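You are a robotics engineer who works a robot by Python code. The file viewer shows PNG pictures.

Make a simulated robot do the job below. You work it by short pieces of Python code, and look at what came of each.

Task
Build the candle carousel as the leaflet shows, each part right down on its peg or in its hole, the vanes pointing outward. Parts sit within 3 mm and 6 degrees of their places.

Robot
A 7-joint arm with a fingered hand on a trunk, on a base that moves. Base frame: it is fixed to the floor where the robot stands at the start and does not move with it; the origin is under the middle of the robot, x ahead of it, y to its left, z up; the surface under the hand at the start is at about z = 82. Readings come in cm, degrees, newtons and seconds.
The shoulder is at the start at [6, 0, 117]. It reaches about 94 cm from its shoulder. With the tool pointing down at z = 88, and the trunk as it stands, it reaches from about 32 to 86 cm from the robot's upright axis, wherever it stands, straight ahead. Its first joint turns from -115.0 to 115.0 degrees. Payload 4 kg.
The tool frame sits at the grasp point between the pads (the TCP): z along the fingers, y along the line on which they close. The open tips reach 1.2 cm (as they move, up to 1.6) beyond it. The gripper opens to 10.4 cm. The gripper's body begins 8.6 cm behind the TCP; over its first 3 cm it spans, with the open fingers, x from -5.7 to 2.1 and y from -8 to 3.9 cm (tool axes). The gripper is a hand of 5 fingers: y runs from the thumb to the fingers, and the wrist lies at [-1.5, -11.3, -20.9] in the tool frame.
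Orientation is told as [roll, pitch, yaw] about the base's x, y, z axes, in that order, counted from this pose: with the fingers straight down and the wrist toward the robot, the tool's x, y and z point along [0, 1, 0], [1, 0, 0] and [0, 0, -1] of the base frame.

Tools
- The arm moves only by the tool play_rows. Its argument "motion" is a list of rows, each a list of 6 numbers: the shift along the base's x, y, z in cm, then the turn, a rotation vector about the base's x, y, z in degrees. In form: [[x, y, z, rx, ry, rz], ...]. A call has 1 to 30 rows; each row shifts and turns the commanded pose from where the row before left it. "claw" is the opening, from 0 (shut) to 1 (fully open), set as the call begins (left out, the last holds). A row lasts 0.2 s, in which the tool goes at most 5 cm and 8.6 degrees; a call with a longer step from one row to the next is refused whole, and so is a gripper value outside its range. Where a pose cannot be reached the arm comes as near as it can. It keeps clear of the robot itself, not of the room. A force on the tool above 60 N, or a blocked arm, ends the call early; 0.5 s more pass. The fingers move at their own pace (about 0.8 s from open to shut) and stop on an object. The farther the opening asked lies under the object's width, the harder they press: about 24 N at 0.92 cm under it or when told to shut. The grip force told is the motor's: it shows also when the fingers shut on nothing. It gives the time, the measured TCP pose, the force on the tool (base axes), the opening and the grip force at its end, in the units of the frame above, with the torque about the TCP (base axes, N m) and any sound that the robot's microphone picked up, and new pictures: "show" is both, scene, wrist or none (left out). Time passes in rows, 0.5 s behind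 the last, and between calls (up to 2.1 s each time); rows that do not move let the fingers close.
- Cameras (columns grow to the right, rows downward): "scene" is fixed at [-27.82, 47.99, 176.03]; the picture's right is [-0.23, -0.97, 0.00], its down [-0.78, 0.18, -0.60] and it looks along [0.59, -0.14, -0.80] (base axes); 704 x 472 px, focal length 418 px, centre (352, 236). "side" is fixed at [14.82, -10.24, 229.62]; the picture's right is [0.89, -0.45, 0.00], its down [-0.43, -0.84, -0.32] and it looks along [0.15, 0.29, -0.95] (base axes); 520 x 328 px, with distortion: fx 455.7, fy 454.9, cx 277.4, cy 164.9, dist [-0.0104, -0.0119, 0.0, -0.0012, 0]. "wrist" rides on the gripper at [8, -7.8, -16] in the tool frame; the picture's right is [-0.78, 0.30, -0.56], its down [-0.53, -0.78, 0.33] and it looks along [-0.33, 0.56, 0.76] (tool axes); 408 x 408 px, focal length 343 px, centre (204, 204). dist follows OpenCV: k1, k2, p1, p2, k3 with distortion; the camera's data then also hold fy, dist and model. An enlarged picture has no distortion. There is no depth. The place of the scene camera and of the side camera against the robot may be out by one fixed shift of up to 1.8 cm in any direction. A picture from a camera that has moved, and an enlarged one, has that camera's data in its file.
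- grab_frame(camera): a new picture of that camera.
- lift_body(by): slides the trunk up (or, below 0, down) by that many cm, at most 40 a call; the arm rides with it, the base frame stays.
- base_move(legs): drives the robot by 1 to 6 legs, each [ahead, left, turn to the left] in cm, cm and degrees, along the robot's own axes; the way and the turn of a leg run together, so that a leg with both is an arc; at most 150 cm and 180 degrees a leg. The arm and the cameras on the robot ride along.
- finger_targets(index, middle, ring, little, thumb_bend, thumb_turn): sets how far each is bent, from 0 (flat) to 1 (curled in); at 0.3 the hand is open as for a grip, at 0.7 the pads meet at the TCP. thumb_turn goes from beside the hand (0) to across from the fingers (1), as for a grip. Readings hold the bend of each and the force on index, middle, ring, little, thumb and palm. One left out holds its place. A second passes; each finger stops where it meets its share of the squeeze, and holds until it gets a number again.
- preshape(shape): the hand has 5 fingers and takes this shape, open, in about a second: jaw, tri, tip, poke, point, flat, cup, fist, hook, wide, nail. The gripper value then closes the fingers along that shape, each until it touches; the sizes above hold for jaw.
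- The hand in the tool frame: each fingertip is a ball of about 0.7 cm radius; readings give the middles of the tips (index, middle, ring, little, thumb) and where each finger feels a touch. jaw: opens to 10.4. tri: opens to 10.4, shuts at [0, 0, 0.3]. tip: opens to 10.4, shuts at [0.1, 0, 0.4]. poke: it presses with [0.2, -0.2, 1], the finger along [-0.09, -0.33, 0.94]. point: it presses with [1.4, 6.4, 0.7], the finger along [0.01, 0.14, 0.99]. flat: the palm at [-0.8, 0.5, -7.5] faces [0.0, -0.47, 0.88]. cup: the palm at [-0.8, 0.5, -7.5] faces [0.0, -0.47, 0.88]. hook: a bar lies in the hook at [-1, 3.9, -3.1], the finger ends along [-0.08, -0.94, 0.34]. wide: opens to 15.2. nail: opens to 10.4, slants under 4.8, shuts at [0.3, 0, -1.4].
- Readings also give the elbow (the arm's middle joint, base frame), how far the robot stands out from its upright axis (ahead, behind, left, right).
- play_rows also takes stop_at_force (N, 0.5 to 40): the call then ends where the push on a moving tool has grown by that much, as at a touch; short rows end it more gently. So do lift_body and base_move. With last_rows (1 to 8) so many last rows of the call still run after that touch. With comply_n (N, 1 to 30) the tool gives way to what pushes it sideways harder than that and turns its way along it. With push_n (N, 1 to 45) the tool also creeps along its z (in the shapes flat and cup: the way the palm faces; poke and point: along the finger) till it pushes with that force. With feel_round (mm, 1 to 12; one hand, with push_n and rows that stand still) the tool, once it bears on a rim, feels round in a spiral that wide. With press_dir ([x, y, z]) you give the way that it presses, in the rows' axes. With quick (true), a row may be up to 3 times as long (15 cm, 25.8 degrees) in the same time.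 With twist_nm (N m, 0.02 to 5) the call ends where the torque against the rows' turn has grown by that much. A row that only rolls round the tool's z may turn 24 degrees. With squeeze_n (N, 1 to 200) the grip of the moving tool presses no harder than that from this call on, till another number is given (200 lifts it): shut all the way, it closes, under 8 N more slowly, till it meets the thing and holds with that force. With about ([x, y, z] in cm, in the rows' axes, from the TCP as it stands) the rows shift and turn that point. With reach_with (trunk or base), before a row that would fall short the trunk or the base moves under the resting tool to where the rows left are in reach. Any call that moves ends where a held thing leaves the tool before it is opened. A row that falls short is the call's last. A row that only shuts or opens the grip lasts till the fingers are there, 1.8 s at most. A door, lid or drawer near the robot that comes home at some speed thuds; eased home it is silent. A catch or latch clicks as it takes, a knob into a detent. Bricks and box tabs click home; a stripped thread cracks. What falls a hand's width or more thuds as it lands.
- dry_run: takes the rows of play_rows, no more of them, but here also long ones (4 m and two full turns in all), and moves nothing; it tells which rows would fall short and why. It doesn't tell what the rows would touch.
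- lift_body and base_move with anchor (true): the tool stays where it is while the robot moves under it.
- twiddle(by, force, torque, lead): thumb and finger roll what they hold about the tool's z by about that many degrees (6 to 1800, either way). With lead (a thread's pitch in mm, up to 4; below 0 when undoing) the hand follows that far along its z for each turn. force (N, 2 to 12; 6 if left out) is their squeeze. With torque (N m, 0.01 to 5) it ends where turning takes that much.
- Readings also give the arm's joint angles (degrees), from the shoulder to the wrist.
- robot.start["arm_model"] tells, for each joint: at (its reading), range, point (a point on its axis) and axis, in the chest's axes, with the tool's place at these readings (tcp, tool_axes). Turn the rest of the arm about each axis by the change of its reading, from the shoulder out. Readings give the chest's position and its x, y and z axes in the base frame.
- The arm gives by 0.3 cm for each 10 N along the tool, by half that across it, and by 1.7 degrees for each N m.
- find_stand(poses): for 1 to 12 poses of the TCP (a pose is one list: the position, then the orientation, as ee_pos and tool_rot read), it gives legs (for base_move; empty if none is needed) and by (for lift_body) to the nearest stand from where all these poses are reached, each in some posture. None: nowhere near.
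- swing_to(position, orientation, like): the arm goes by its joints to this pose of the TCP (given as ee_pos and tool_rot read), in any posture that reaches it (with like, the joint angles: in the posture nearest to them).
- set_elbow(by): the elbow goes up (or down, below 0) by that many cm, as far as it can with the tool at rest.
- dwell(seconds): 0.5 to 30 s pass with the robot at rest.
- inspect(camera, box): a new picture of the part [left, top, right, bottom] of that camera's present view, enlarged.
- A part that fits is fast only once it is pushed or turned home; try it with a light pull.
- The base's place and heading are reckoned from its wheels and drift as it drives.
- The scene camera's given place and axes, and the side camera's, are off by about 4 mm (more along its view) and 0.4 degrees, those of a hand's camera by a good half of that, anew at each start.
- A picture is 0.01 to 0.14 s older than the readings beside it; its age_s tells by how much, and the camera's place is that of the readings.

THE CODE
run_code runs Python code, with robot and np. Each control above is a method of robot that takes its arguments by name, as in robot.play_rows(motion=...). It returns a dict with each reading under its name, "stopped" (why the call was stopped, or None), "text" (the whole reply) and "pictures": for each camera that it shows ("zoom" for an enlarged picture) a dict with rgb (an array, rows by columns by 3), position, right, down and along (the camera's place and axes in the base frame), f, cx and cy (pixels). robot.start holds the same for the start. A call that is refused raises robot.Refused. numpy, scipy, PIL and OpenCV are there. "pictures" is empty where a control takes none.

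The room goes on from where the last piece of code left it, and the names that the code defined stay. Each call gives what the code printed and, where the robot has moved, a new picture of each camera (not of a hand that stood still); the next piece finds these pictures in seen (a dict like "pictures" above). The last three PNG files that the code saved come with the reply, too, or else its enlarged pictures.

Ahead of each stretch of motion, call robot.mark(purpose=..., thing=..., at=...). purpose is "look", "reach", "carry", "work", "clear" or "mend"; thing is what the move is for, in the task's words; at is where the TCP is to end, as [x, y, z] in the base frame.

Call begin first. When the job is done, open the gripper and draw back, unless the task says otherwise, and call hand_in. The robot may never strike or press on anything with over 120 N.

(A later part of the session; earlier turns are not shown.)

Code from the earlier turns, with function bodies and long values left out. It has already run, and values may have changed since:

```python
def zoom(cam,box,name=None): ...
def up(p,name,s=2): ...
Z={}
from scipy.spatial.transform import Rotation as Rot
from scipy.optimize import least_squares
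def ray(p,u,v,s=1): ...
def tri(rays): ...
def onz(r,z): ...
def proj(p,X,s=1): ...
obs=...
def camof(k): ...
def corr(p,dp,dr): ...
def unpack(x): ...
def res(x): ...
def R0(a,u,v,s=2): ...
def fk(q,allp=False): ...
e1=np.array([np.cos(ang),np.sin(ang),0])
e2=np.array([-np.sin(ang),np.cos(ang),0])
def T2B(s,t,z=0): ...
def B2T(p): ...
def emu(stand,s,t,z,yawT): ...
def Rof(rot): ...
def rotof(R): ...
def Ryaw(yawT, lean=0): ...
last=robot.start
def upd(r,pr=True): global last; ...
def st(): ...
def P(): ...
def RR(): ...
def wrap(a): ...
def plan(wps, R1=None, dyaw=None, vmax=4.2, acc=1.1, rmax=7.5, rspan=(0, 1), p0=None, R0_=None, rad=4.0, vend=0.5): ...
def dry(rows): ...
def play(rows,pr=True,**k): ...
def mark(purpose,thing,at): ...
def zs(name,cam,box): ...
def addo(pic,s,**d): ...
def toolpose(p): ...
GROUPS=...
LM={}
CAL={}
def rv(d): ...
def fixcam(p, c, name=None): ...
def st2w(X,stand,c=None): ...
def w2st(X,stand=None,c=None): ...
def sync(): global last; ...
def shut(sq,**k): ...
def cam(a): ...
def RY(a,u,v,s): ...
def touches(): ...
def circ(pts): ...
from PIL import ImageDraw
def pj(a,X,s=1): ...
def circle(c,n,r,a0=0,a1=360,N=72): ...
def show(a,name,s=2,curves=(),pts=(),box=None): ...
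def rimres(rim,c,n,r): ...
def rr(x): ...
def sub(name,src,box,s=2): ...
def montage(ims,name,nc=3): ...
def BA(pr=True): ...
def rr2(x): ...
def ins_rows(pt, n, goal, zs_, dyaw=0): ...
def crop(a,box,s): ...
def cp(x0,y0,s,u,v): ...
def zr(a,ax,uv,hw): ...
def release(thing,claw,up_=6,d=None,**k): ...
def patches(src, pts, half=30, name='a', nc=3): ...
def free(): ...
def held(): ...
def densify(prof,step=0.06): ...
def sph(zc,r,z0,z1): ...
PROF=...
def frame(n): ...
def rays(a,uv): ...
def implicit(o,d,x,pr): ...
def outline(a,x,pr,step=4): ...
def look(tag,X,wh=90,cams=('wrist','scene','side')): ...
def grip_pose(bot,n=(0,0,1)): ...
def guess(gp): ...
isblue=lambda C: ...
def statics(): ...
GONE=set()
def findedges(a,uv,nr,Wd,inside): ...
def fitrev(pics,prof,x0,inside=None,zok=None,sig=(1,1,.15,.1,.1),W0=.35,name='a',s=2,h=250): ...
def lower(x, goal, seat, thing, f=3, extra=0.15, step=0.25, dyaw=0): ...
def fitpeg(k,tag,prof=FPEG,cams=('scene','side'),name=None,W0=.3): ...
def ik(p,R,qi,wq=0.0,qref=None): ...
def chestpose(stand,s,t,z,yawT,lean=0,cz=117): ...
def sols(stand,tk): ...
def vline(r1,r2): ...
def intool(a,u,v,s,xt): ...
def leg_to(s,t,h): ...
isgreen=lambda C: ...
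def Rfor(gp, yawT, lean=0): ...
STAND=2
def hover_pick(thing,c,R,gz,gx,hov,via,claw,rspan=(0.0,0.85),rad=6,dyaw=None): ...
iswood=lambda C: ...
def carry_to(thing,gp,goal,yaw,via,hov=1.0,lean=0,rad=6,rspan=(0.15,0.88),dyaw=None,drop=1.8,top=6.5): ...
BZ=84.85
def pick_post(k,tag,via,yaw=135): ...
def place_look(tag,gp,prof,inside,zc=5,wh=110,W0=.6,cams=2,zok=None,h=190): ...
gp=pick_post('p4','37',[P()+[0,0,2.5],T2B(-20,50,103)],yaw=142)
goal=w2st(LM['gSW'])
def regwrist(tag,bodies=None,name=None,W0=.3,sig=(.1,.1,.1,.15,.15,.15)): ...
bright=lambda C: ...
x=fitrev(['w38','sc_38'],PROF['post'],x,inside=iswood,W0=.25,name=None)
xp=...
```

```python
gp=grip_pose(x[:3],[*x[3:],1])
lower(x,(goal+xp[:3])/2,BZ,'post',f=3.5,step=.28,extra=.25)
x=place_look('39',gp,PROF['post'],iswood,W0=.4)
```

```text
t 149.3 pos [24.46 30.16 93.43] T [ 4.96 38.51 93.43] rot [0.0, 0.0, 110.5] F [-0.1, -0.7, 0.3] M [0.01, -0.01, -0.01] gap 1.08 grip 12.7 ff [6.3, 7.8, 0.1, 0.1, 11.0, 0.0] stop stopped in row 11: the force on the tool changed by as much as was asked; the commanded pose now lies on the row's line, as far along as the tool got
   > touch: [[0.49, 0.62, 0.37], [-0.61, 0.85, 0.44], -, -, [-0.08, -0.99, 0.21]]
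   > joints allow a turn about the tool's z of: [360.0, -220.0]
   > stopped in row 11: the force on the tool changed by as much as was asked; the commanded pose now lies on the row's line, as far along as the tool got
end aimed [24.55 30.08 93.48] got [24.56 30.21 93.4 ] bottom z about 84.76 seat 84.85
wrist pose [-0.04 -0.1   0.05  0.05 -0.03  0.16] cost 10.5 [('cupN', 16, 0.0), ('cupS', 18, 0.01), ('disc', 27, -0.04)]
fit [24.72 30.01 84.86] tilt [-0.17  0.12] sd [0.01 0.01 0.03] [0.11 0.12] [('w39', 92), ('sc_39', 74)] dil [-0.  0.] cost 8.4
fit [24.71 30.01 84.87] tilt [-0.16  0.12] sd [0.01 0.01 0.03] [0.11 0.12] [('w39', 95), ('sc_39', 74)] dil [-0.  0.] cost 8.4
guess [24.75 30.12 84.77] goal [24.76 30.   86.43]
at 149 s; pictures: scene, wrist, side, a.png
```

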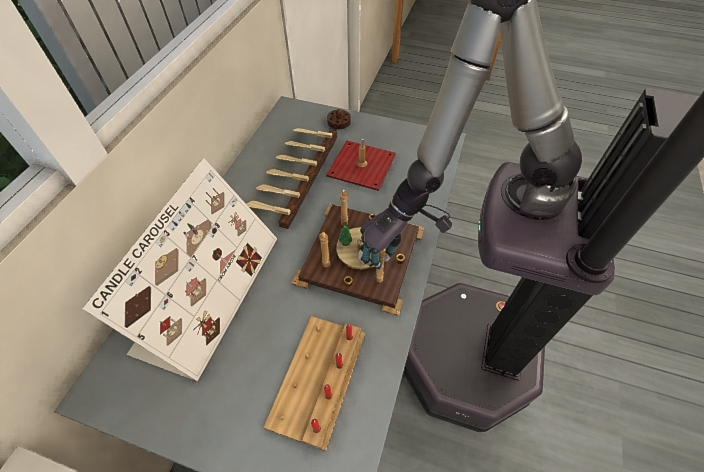

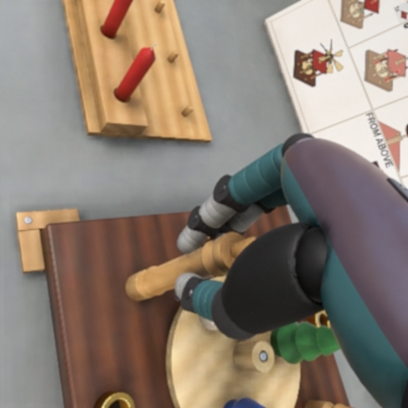

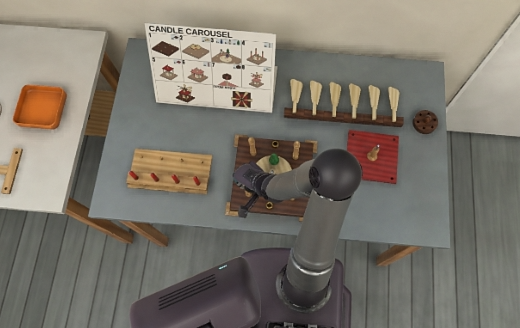

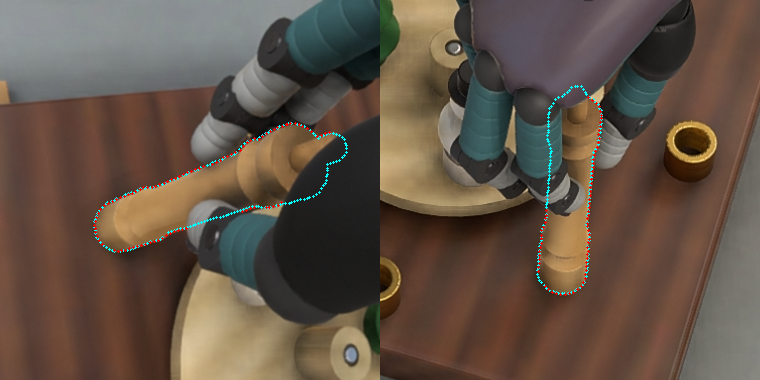

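```python
c=np.mean([w2st(LM[k]) for k in('rA','rB','rC','rD')],0);print(c,w2st(LM['rpin']))
for u,v,h in[(466,338,8),(465,402,28),(463,528,27),(462,546,47)]:print('col',zr('sc_top',w2st(LM['rpin']),(u/2,v/2),h/2))
release('post',0.38,7.5)
R=Ryaw(128);RZ=c[2];gz=RZ+5.7+.36
g=hover_pick('roof',c,R,gz,(0.03,0.0),w2st(LM['rpin'])[2]+2-gz,[P()+[0,0,2.5],T2B(32,51,103.5)],0.40)
up(zs('w40','wrist',[0,60,348,408]),'a',2)
up(zs('sc_40','scene',[305,180,420,290]),'b',2)
up(zs('si_40','side',[235,132,315,212]),'c',2)
```

```text
[68.87 23.68 82.88] [68.87 23.68 92.84]
col [92.82  0.28  0.03]
col [89.87  1.01  0.03]
col [83.73  1.01  0.02]
col [82.81  1.77  0.  ]
t 152.0 pos [ 24.52  30.   100.99] T [  5.1   38.41 100.99] rot [0.0, 0.0, 110.5] F [-0.3, 0.1, 0.4] M [-0.01, 0.0, 0.0] gap 3.98 grip 0.2 ff [0.0, 0.0, 0.0, 0.0, 0.0, 0.0] stop None
   > joints allow a turn about the tool's z of: [10.0, -220.0]
t 156.3 pos [68.97 23.55 94.92] T [46.31 56.28 94.92] rot [-0.3, 0.2, 96.2] F [0.7, -0.5, 1.2] M [0.0, 0.01, 0.01] gap 4.09 grip 0.0 ff [0.0, 0.0, 0.0, 0.0, 0.1, 0.0] stop None
   > joints allow a turn about the tool's z of: [260.0, -140.0]
hover [68.9  23.68 94.84] [69.02 23.55 94.8 ] [-0.24  0.2  96.27] [78.0, 69.7, 65.8, 90.3, -36.7, 39.7, -53.8] [56.37, -16.13, 129.33]
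at 156 s; pictures: scene, wrist, side, a.png, b.png, c.png
```

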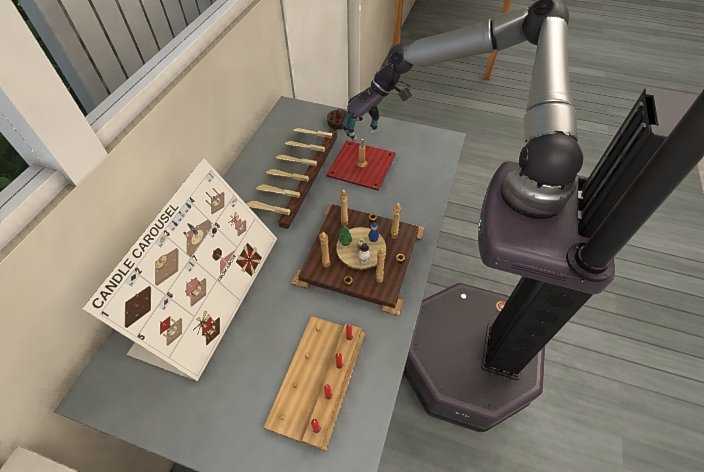

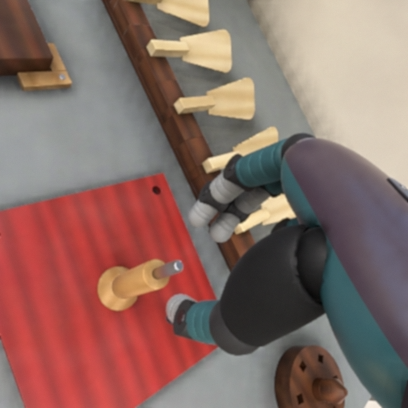

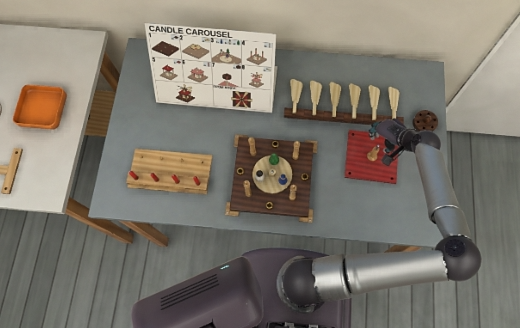

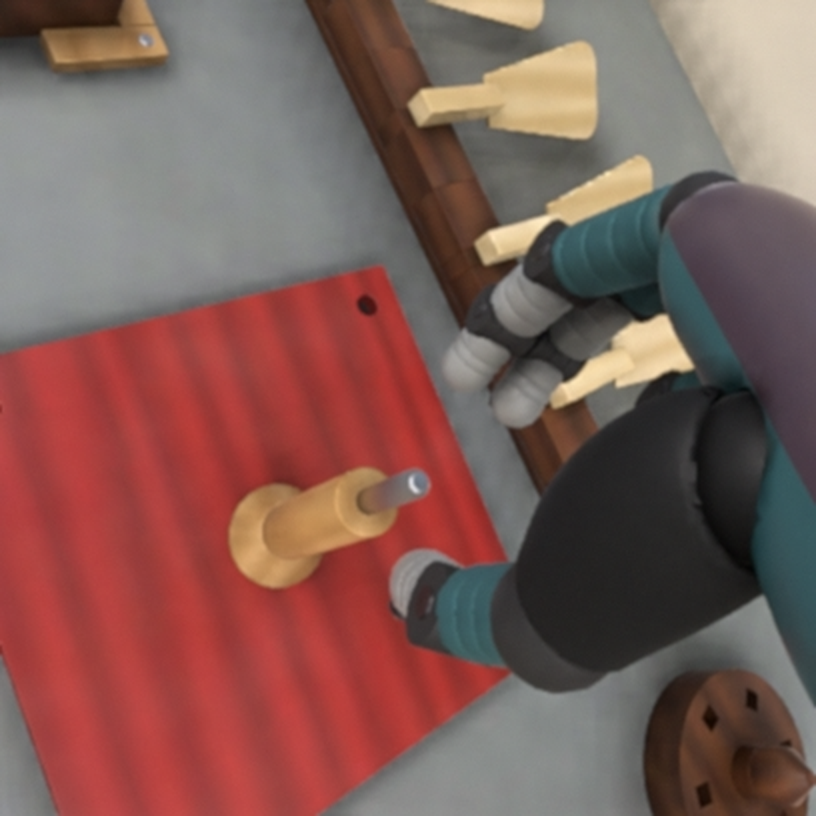

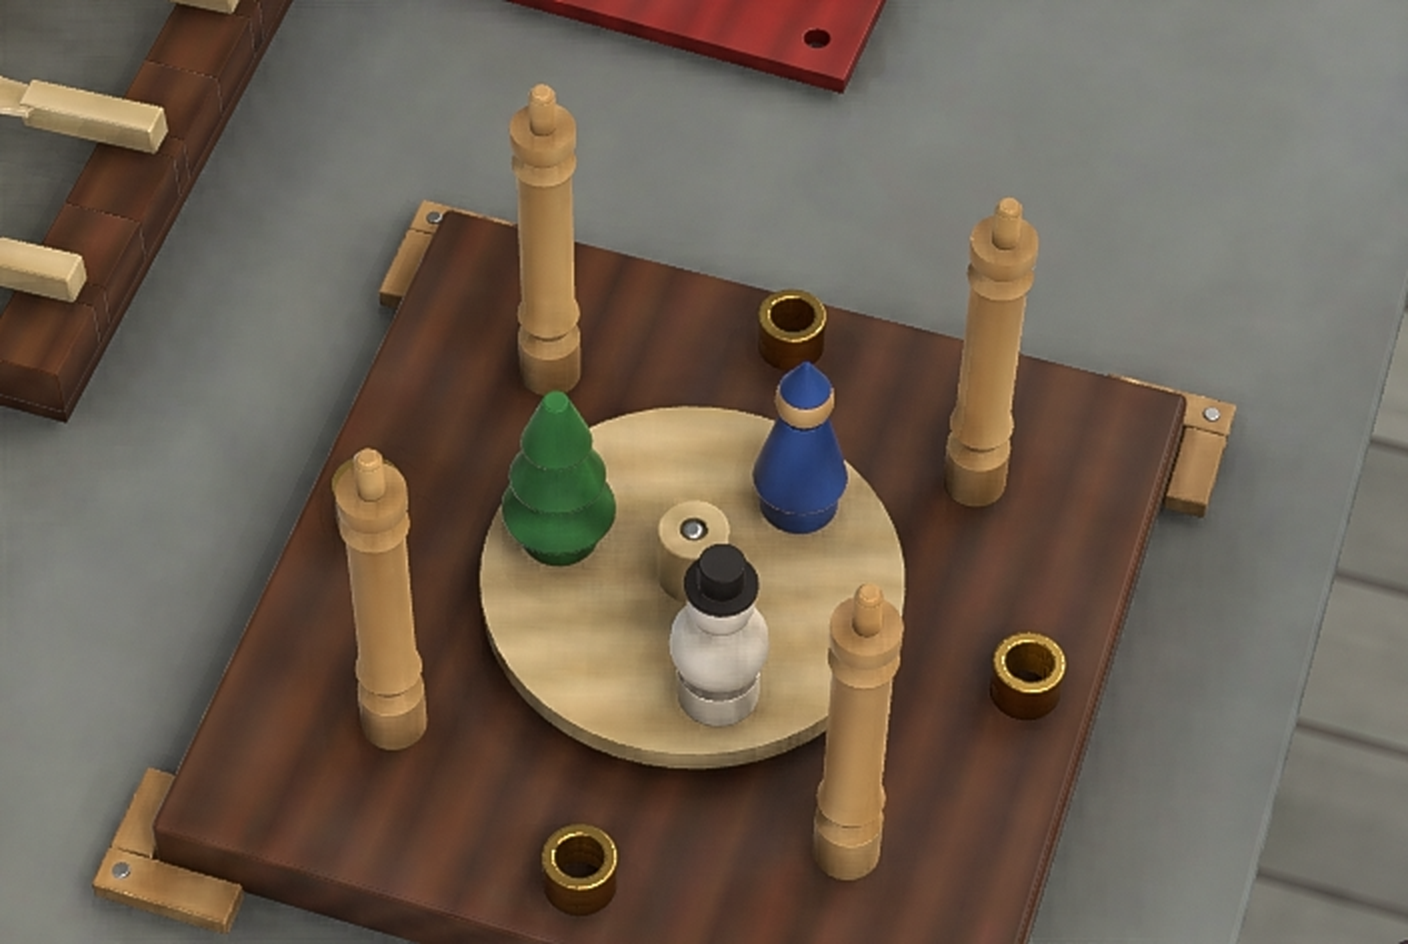

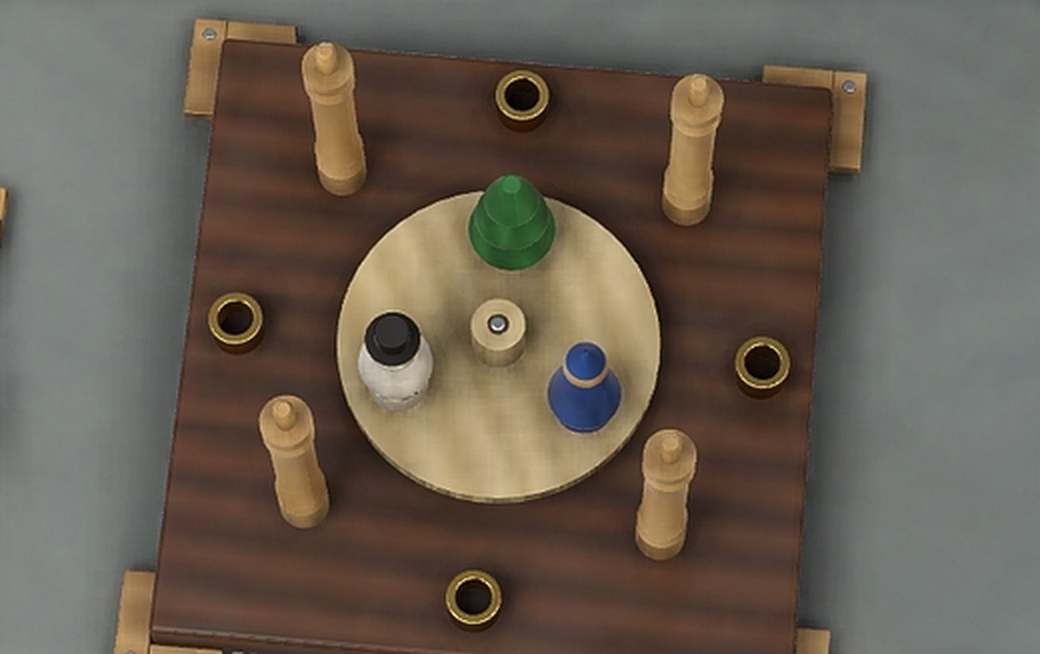

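```python
addo('sc_40',2,tNE=(542,92),tSE=(1010,206),tSW=(870,593),tNW=(367,458),cupE=(792,315),cupS=(1029,661),cupW=(579,855),bpin=(692,528))
addo('si_40',2,tNW=(326,51),tNE=(699,82),tSE=(671,438),tSW=(283,405),cupN=(522,95),cupE=(762,362),cupS=(473,597),cupW=(236,318),bpin=(498,323))
addo('w40',2,rpin=(418,484),rD=(367,305),scrNE=(145,41),h2=(752,699),h3=(711,716),h4=(703,793))
obs['h2']=obs['h2'][:-1];obs['h3']=obs['h3'][:-1];obs['h4']=obs['h4'][:-1]
GROUPS.append(['tNE','tSE','tSW','tNW'])
BA()
POST={}
for k in('NE','NW','SW','SE'):
    POST[k]=fitrev(['sc_40','si_40'],PROF['post'],[*w2st(LM['g'+k])[:2],84.88,0,0],inside=iswood,W0=.2,name=None)
    print(k,'top',w2st(LM['t'+k]),'peg',w2st(LM['g'+k]),'fit top',POST[k][:3]+13.4*np.array([*POST[k][3:],1]))
PROF['col']=[(0,1.77),(.95,1.0),(7.0,1.0),(7.0,.36),(9.75,.36),(9.95,.27)]
xw=fitrev(['w40'],PROF['col'],[*c,0,0],sig=(.4,.4,.02,.003,.003),W0=.35,name=None);print(c)
sub('w40v','w40',[135,15,265,145]);up(Z['w40v'],'a',3)
zs('sc_v40','scene',[240,160,340,235]);up(Z['sc_v40'],'b',2)
zs('si_v40','side',[280,72,360,126]);up(Z['si_v40'],'c',2)
```

```text
cost 66.56003556293706 {'sh': array([0.52, 0.31, 0.87]), 'scene': array([-0.  ,  0.37,  0.31,  0.51,  0.2 , -0.14]), 'side': array([-0.08, -0.34,  0.23,  0.09, -0.08,  0.01]), 'w': array([ 0.03, -0.41, -0.18,  0.17,  0.08,  0.06]), 'st': array([[ 0.31, -0.04,  0.01,  0.03],
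       [ 0.23, -0.06, -0.03, -0.13]])}
 poses {}
  w7_rD {'rD': array([ 0.27, -1.51])}
  si_40 {'tSE': array([-0.2 ,  1.98]), 'tSW': array([-0.18,  1.34])}
  rim {'w5c184406': array([-1.55]), 'w5d0172': array([2.96])}
fit [44.56 34.59 84.8 ] tilt [-0.15 -0.2 ] sd [0.02 0.01 0.03] [0.12 0.11] [('sc_40', 84), ('si_40', 44)] dil [ 0.   -0.01] cost 8.2
NE top [44.53 34.57 98.19] peg [44.58 34.61 86.41] fit top [44.53 34.54 98.2 ]
fit [32.3  42.23 84.8 ] tilt [-0.1  -0.22] sd [0.02 0.02 0.03] [0.11 0.12] [('sc_40', 80), ('si_40', 45)] dil [ 0.01 -0.01] cost 8.7
NW top [32.29 42.21 98.18] peg [32.31 42.2  86.41] fit top [32.28 42.18 98.2 ]
fit [24.69 29.97 84.76] tilt [-0.1  -0.26] sd [0.01 0.01 0.03] [0.1  0.11] [('sc_40', 75), ('si_40', 38)] dil [ 0.   -0.01] cost 6.9
SW top [24.67 29.96 98.19] peg [24.72 29.95 86.41] fit top [24.67 29.91 98.16]
fit [37.01 22.31 84.75] tilt [-0.15 -0.26] sd [0.02 0.01 0.03] [0.11 0.1 ] [('sc_40', 79), ('si_40', 39)] dil [ 0.01 -0.01] cost 7.5
SE top [36.97 22.31 98.19] peg [36.98 22.35 86.4 ] fit top [36.98 22.25 98.15]
fit [68.82 23.53 82.88] tilt [-0.03  0.03] sd [0.01 0.02 0.02] [0.13 0.13] [('w40', 60)] dil [0.02] cost 4.0
[68.87 23.68 82.88]
at 156 s; pictures: a.png, b.png, c.png
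```

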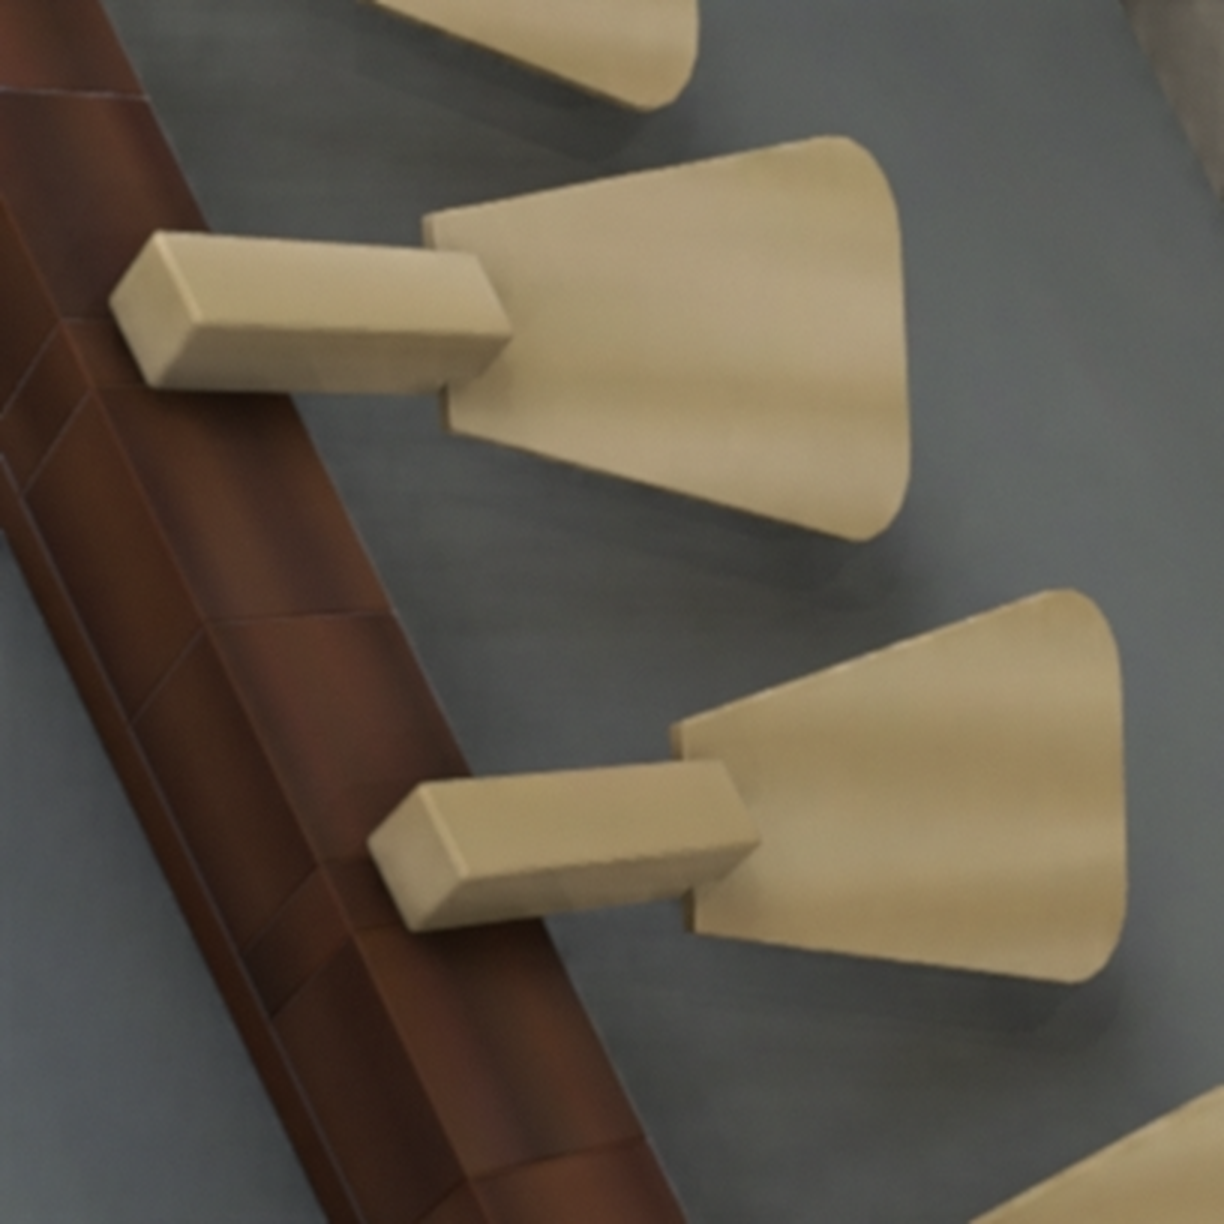

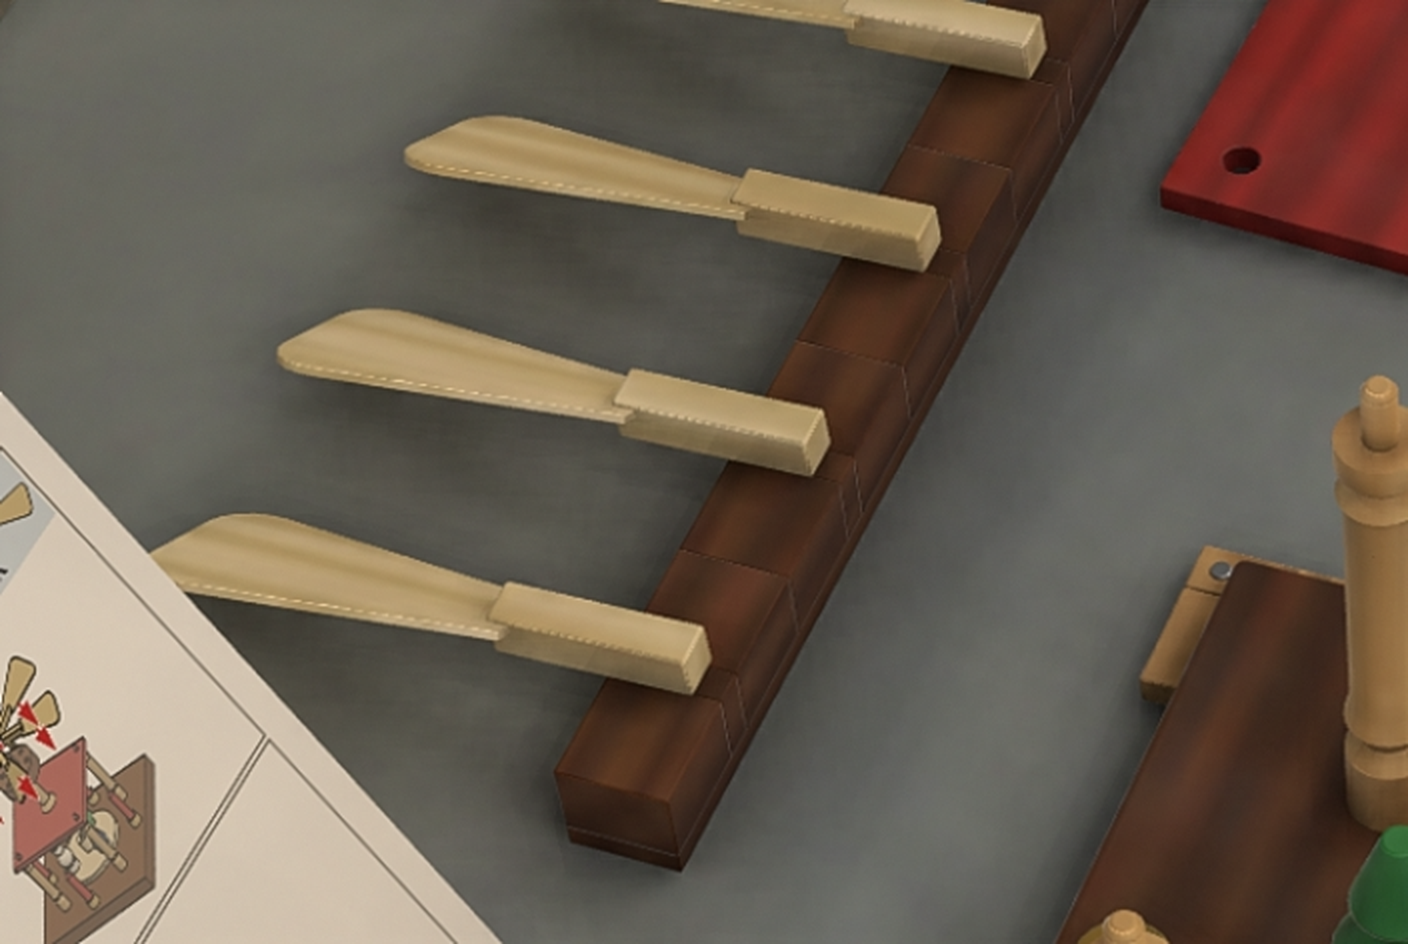

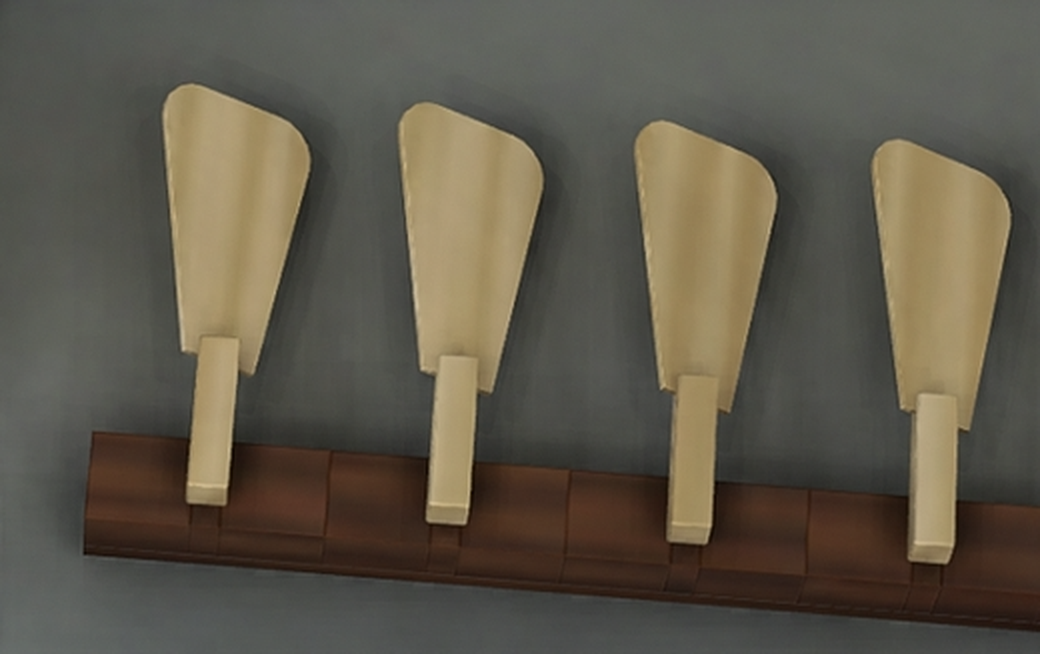

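```python
VP={'sc_v40':(2,{'v1':dict(IL=(685,657),IR=(703,624),OL=(491,615),OR=(507,581),ILb=(692,693)),'v2':dict(IL=(809,441),IR=(824,409),OL=(615,401),OR=(630,369),ILb=(815,475)),'v3':dict(IL=(920,237),IR=(934,207),OL=(731,198),OR=(747,168),ILb=(926,271))}),
'si_v40':(2,{'v1':dict(IL=(189,483),IR=(227,485),OL=(201,336),OR=(238,338),ILb=(187,502)),'v2':dict(IL=(429,503),IR=(468,505),OL=(440,354),OR=(477,356),ILb=(427,522)),'v3':dict(IL=(671,521),IR=(711,524),OL=(679,374),OR=(717,376),ILb=(667,541))}),
'w40v':(3,{'v2':dict(IL=(162,231),IR=(199,327),OL=(474,253),OR=(513,336),ILb=(109,301)),'v3':dict(IL=(422,783),IR=(468,879),OL=(721,759),OR=(761,843),ILb=(367,848))})}
for v in('v1','v2','v3'):
    print(v,{k:B2T(tri([RY(a,*d[v][k],s) for a,(s,d) in VP.items() if v in d])[0]) for k in('IL','IR','OL','OR','ILb')})
c=xw[:3];g=np.array([c[0],c[1],gz])-R@np.array([0.03,0.0,0]);sync();mark('reach','roof',g)
play(plan([g+[0,0,4],g],R,vmax=1.9,acc=0.6,vend=0.25,rad=1.5),pr=False);print(g,sync());assert free(),last['text']
pics=look('41',[*c[:2],88],wh=110,cams=('wrist',))
xw=fitrev(pics,PROF['col'],xw,sig=(.4,.4,.02,.003,.003),W0=.25,name='b',s=1,h=200)
off=RR().T@(xw[:3]-P());print('in tool',off);assert np.hypot(off[0],off[1])<.27
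shut(20);assert held();sync();gp=grip_pose(xw[:3])
```

```text
v1 {'IL': array([17.5 , 68.93, 86.15]), 'IR': array([18.6 , 68.99, 86.05]), 'OL': array([17.48, 73.8 , 85.87]), 'OR': array([18.57, 73.89, 85.8 ]), 'ILb': array([17.49, 68.92, 84.89])}
v2 {'IL': array([24.52, 68.94, 86.07]), 'IR': array([25.64, 69.02, 85.94]), 'OL': array([24.5 , 73.88, 85.78]), 'OR': array([25.6 , 73.97, 85.7 ]), 'ILb': array([24.52, 68.89, 84.89])}
v3 {'IL': array([31.49, 68.97, 86.04]), 'IR': array([32.64, 69.06, 85.93]), 'OL': array([31.5 , 73.9 , 85.78]), 'OR': array([32.61, 73.96, 85.72]), 'ILb': array([31.53, 68.93, 84.82])}
[68.85 23.53 88.94] [68.66 23.57 88.95]
fit [68.75 23.53 82.88] tilt [-0.06  0.01] sd [0.02 0.02 0.02] [0.13 0.13] [('w41', 129)] dil [0.01] cost 3.8
in tool [-0.11 -0.1   6.07]
t 159.8 pos [68.64 23.57 88.86] T [46.01 56.12 88.86] rot [0.1, -0.4, 96.3] F [-0.9, -0.5, 0.9] M [0.0, -0.01, 0.05] gap 1.22 grip 14.2 ff [5.5, 7.4, 0.1, 0.0, 12.8, 0.1] stop None
   > mean force: [0.02, 0.03, 0.17]
   > touch: [[0.55, 0.71, 0.25], [-0.68, 0.82, 0.39], -, -, [0.06, -0.99, 0.3]]
   > joints allow a turn about the tool's z of: [260.0, -140.0]
[[ 0.79  1.1   0.42]
 [-0.83  1.15  0.36]
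 [ 0.02 -1.46  0.32]]
at 160 s; pictures: scene, wrist, side, b.png
```

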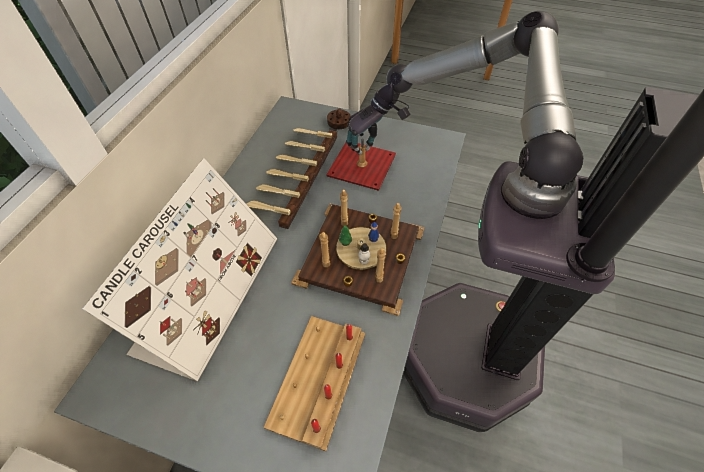

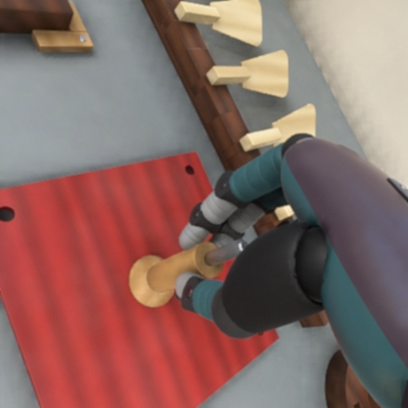

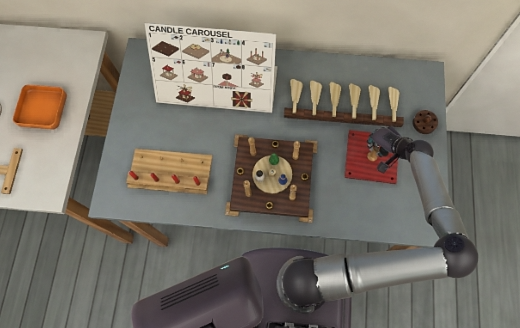

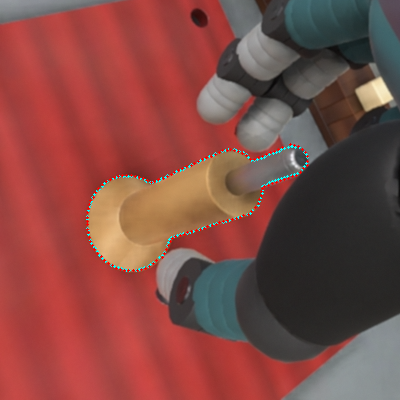

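```python
T4=np.array([w2st(LM['t'+k]) for k in('NE','NW','SW','SE')]);tc=T4.mean(0)
def sqyaw(P4):
    c=P4.mean(0);v=np.mean([complex(*B2T(q-c)[:2])*(-1j)**i for i,q in enumerate(P4)]);return np.degrees(np.angle(v))-45,abs(v)
ty=sqyaw(T4);ry=sqyaw(np.array([w2st(LM[k]) for k in('rA','rD','rC','rB')]));print(ty,ry)
yaw_now=last['tool_rot'][2]+31.7
carry_to('roof',gp,tc,yaw_now+ty[0]-ry[0],[P()+[0,0,22.5]],hov=2.5,top=4,rad=8,drop=.9)
up(zs('sc_42','scene',[305,170,420,275]),'a',2)
up(zs('si_42','side',[235,132,315,205]),'b',2)
up(zs('w42','wrist',[0,60,348,408]),'c',3)
```

```text
(np.float64(-0.14768376163356578), np.float64(10.206578803224874)) (np.float64(-2.5454874302764523), np.float64(10.2129921228158))
t 164.8 pos [ 34.37  32.54 106.91] T [ 12.14  45.75 106.91] rot [-0.1, -0.2, 98.4] F [-0.2, -0.1, -2.4] M [-0.02, 0.0, -0.01] gap 1.02 grip 19.7 ff [8.3, 11.6, 0.0, 0.0, 17.9, 0.0] stop None
   > touch: [[0.54, 0.7, 0.43], [-0.64, 0.78, 0.4], -, -, [0.15, -0.87, 0.34]]
   > joints allow a turn about the tool's z of: [20.0, -200.0]
hover [ 34.53  32.27 106.71] [ 34.42  32.49 106.83] [-0.05 -0.37 98.41] [63.2, 23.5, 79.5, 127.6, -18.4, 15.0, -14.9] [39.18, -6.2, 149.39]
at 165 s; pictures: scene, wrist, side, a.png, b.png, c.png
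```

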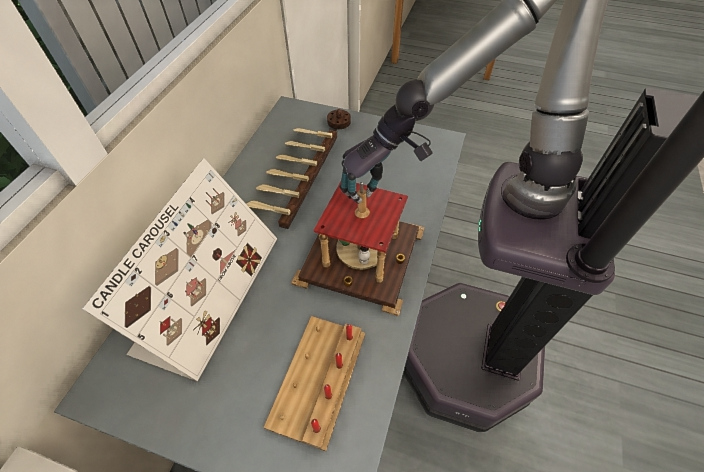

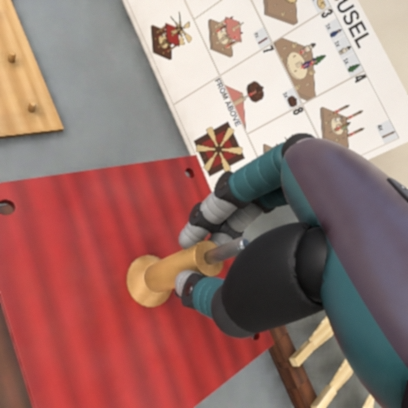

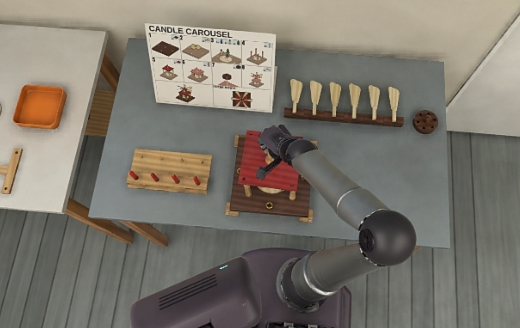

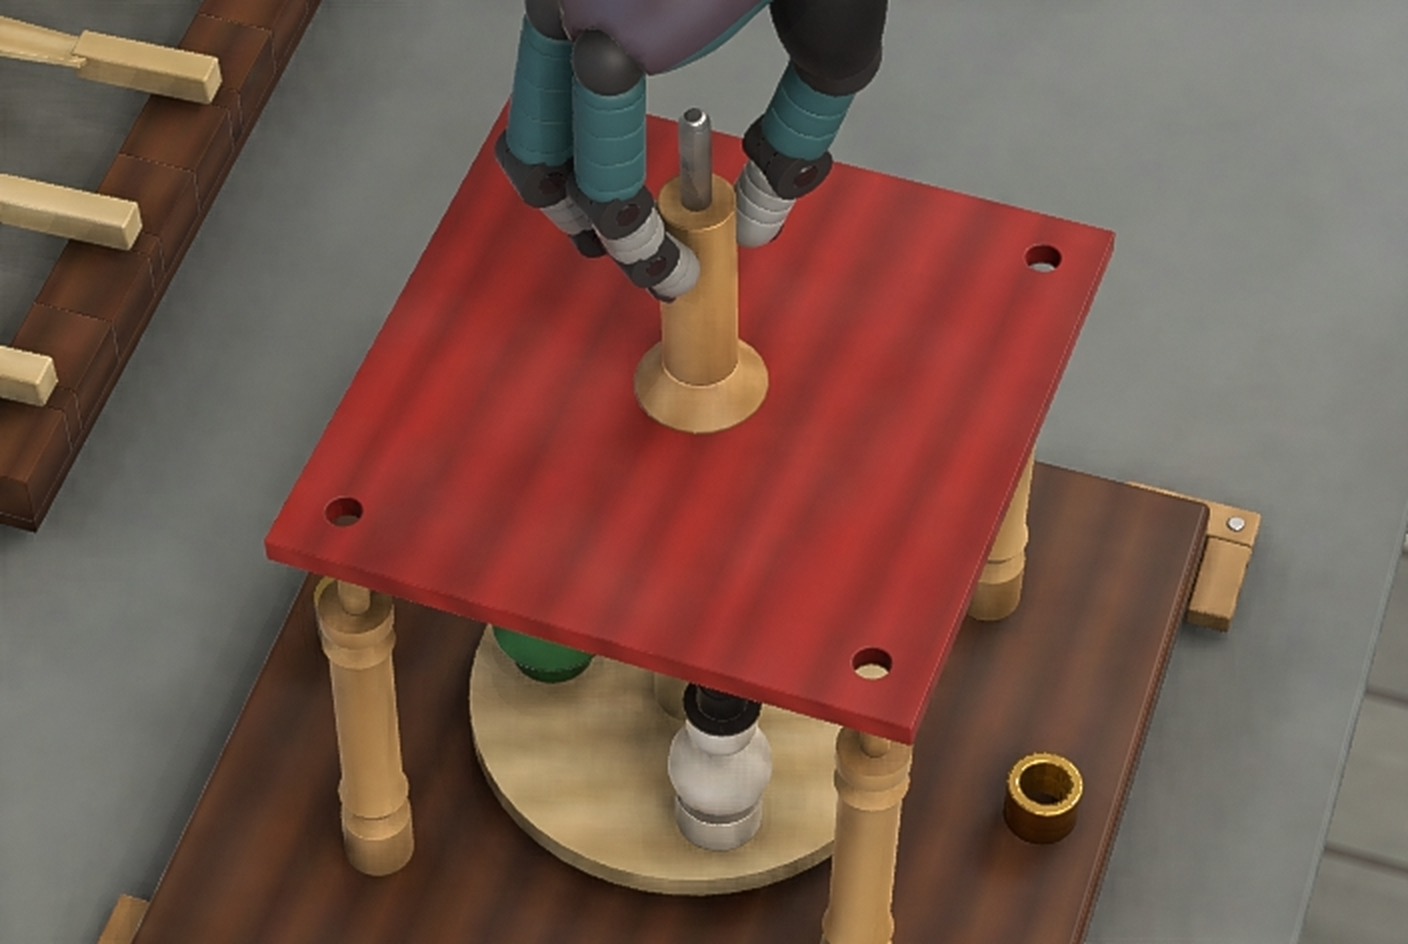

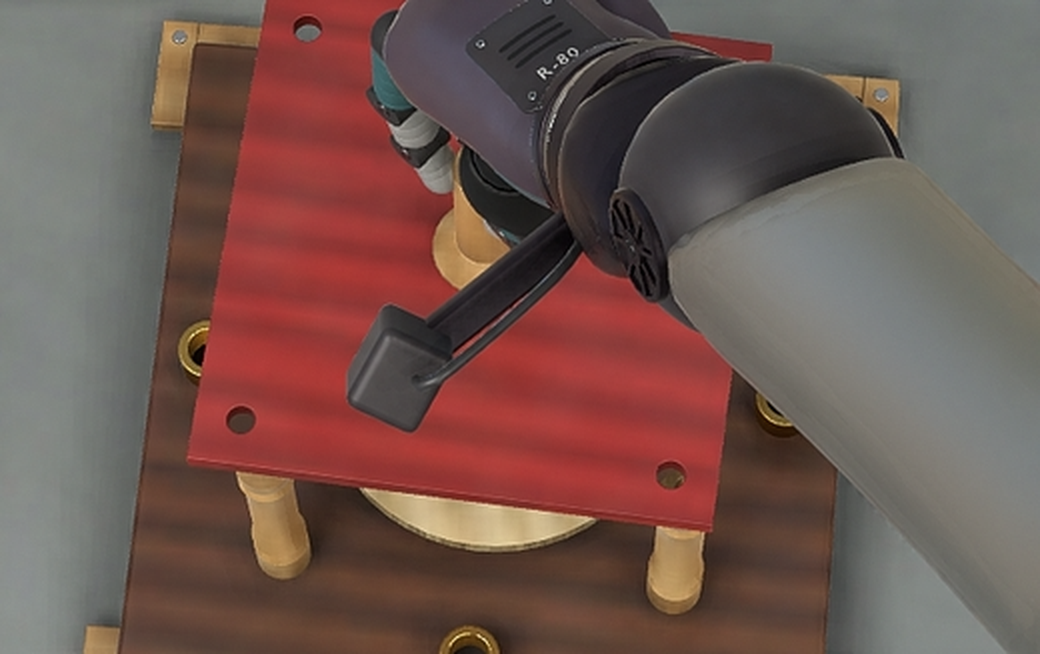

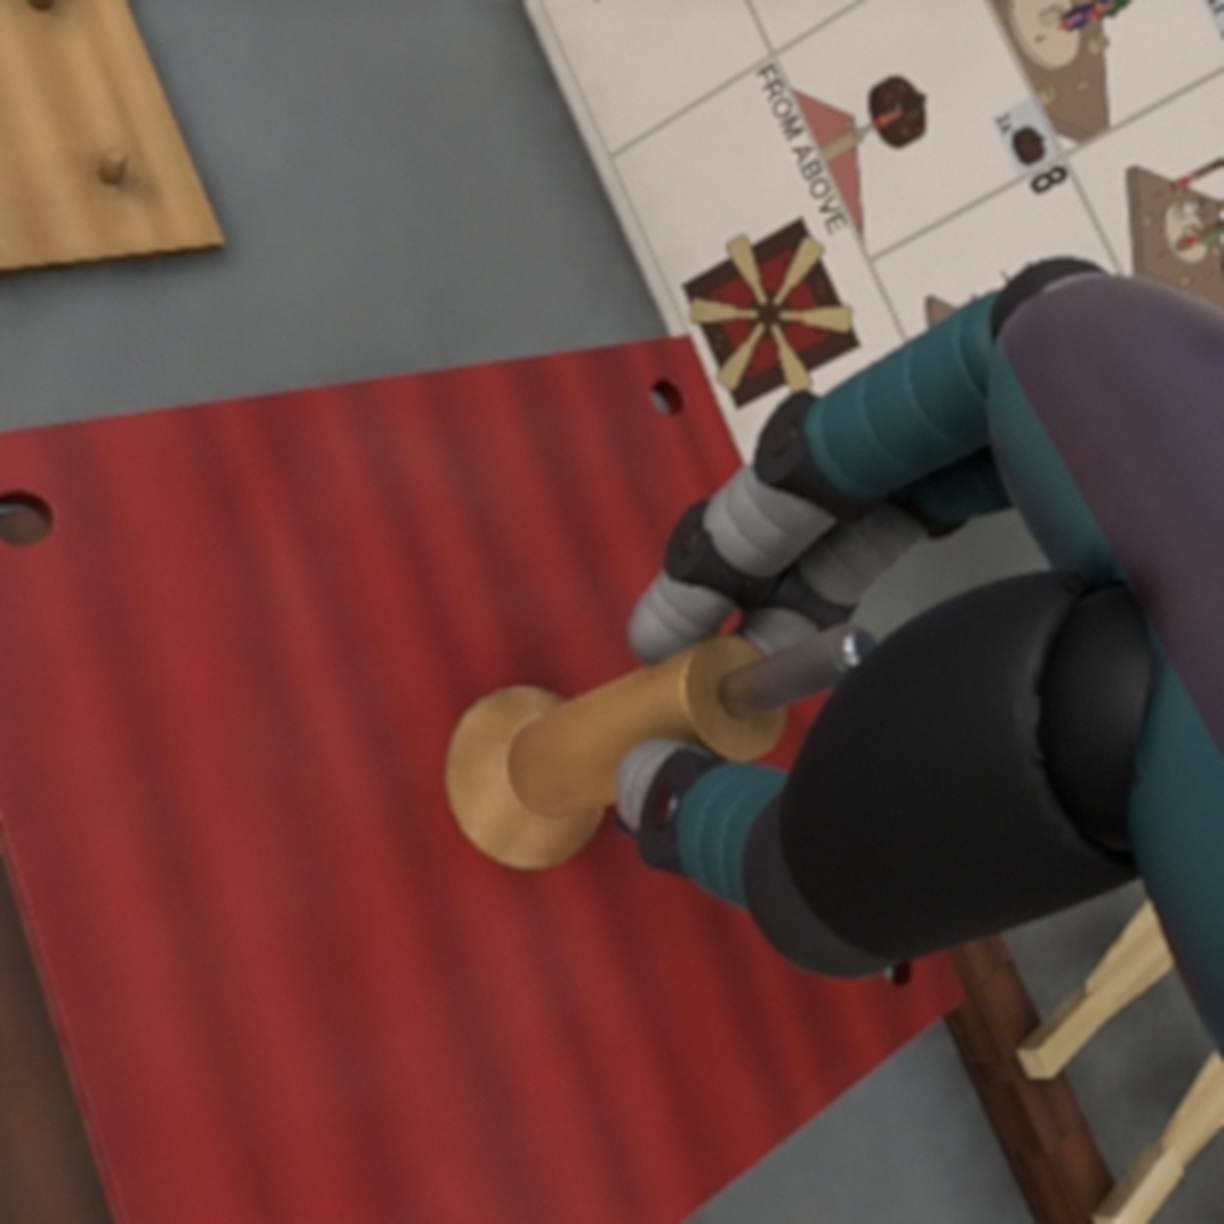

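```python
HR=10.21/np.sqrt(2)
RM={'NE':[HR,HR,0],'NW':[-HR,HR,0],'SW':[-HR,-HR,0],'SE':[HR,-HR,0],'pin':[0,0,9.95],'c':[0,0,0]}
TB=np.array([e1,e2,[0,0,1]]).T
def fitpose(model,ob,y0,sig=None,pr=True):
    # y: centre, then rotation vector (deg) applied to the table's axes
    def res(y,det=False):
        Rm=rv(y[3:])@TB;r=[];D={}
        for a,(s,d,w) in ob.items():
            for k,uv in d.items():
                X=y[:3]+Rm@np.array(model[k]);dep=(st2w(X,STAND)-cam(a)['position'])@cam(a)['along'];e=(pj(a,X,s)-uv)/s*dep/Z[a]['f'];r.append(e/w);D[a+k]=e
        if sig is not None: r.append((y-y0)/sig)
        return D if det else np.concatenate(r)
    sol=least_squares(res,np.array(y0,float),loss='soft_l1',f_scale=2);sd=np.sqrt(np.diag(np.linalg.inv(sol.jac.T@sol.jac)))
    if pr: print('pose',sol.x,'sd',sd,'max res %.2f'%max(np.abs(v).max() for v in res(sol.x,True).values()),{k:v for k,v in res(sol.x,True).items() if np.abs(v).max()>.06})
    return sol.x
ob={'sc_42':(2,dict(NW=(343,511),SW=(872,662),SE=(1043,257),pin=(695,115),c=(702,382)),.025),'si_42':(2,dict(NW=(307,28),SW=(241,419),SE=(670,476)),.03)}
y=fitpose(RM,ob,[*tc[:2],100.7,0,0,0])
ob['w42']=(3,dict(NW=(667,397),SW=(19,517),c=(526,777)),.1)
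y2=fitpose(RM,ob,y)
Rm=rv(y[3:])@TB
for k,q in zip(('NE','NW','SW','SE'),T4): print(k,y[:3]+Rm@(np.array(RM[k])-[0,0,.72])-q)
```

```text
pose [ 34.36  32.2  100.68  -1.43   1.1   -2.62] sd [0.02 0.01 0.03 0.12 0.2  0.09] max res 0.04 {}
pose [ 34.35  32.2  100.69  -1.42   1.09  -2.62] sd [0.02 0.01 0.03 0.12 0.19 0.08] max res 0.08 {'w42NW': array([-0.08,  0.07]), 'w42SW': array([-0.08,  0.07]), 'w42c': array([-0.06,  0.06])}
NE [-0.16 -0.5   1.53]
NW [0.16 0.   1.57]
SW [-0.36  0.33  2.02]
SE [-0.74 -0.16  1.98]
at 165 s; pictures: none, as the robot has not moved
```

```python
def pose_rows(pt,Q,goal,zs_=(),stepl=.45,stepr=1.2):
    # turn the held part by Q (a Rotation) about pt and bring pt to goal, then go straight down
    p=P();p1=np.array(goal)+Q.apply(p-np.array(pt));d=p1-p;w=np.degrees(Q.as_rotvec())
    N=max(2,int(np.ceil(max(np.linalg.norm(d)/stepl,np.linalg.norm(w)/stepr))));a=np.diff(np.sin(np.linspace(0,np.pi/2,N+1)))
    rows=[[d[0]*a[i],d[1]*a[i],d[2]/N,*(w*a[i])] for i in range(N)]+[[0,0,-z,0,0,0] for z in zs_]
    return [[float(v) for v in r] for r in rows],p1-[0,0,sum(zs_)]
Q=Rot.from_euler('z',ty[0],degrees=True)*Rot.from_rotvec(np.radians(y[3:])).inv()
rows,end=pose_rows(y[:3],Q,tc+[0,0,.72+.4])
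mark('carry','roof',end-[0,0,2]);play(rows,stop_at_force=4);print(end,sync(),np.array(last['tool_rot']))
y0=np.array([*(tc+[0,0,1.12]),0,0,ty[0]])
def roofpics(tag,y):
    zs('sc_'+tag,'scene',[312,183,412,262]);zs('si_'+tag,'side',[236,130,306,196]);Rm=rv(y[3:])@TB;ims=[];out={}
    for a in('sc_'+tag,'si_'+tag):
        for k in('NW','SW','SE','pin') if a[1]=='c' else('NW','SW','SE','NE'):
            X=y[:3]+Rm@np.array(RM[k]);u,v=pj(a,X);u0,v0=int(u)-25,int(v)-25
            im=show(a,None,6,curves=[circle(X,Rm[:,2],.46,N=16)] if k!='pin' else [],pts=[X]).crop([u0*6,v0*6,u0*6+300,v0*6+300]);ims.append(im);out[a,k]=(u0,v0)
    montage(ims,'a',4);return out
RO=roofpics('43',y0)
```

```text
t 166.1 pos [ 34.62  32.22 105.35] T [ 12.52  45.6  105.35] rot [-1.2, -1.2, 101.2] F [0.2, 0.1, -1.0] M [0.0, 0.01, -0.01] gap 1.02 grip 19.6 ff [8.3, 11.6, 0.1, 0.0, 18.1, 0.1] stop None
   > touch: [[0.65, 0.7, 0.36], [-0.56, 0.83, 0.4], -, -, [0.06, -0.95, 0.31]]
   > joints allow a turn about the tool's z of: [20.0, -200.0]
[ 34.56  32.4  105.46] [ 34.74  32.21 105.37] [ -1.23  -1.35 101.3 ]
at 166 s; pictures: scene, wrist, side, a.png
```

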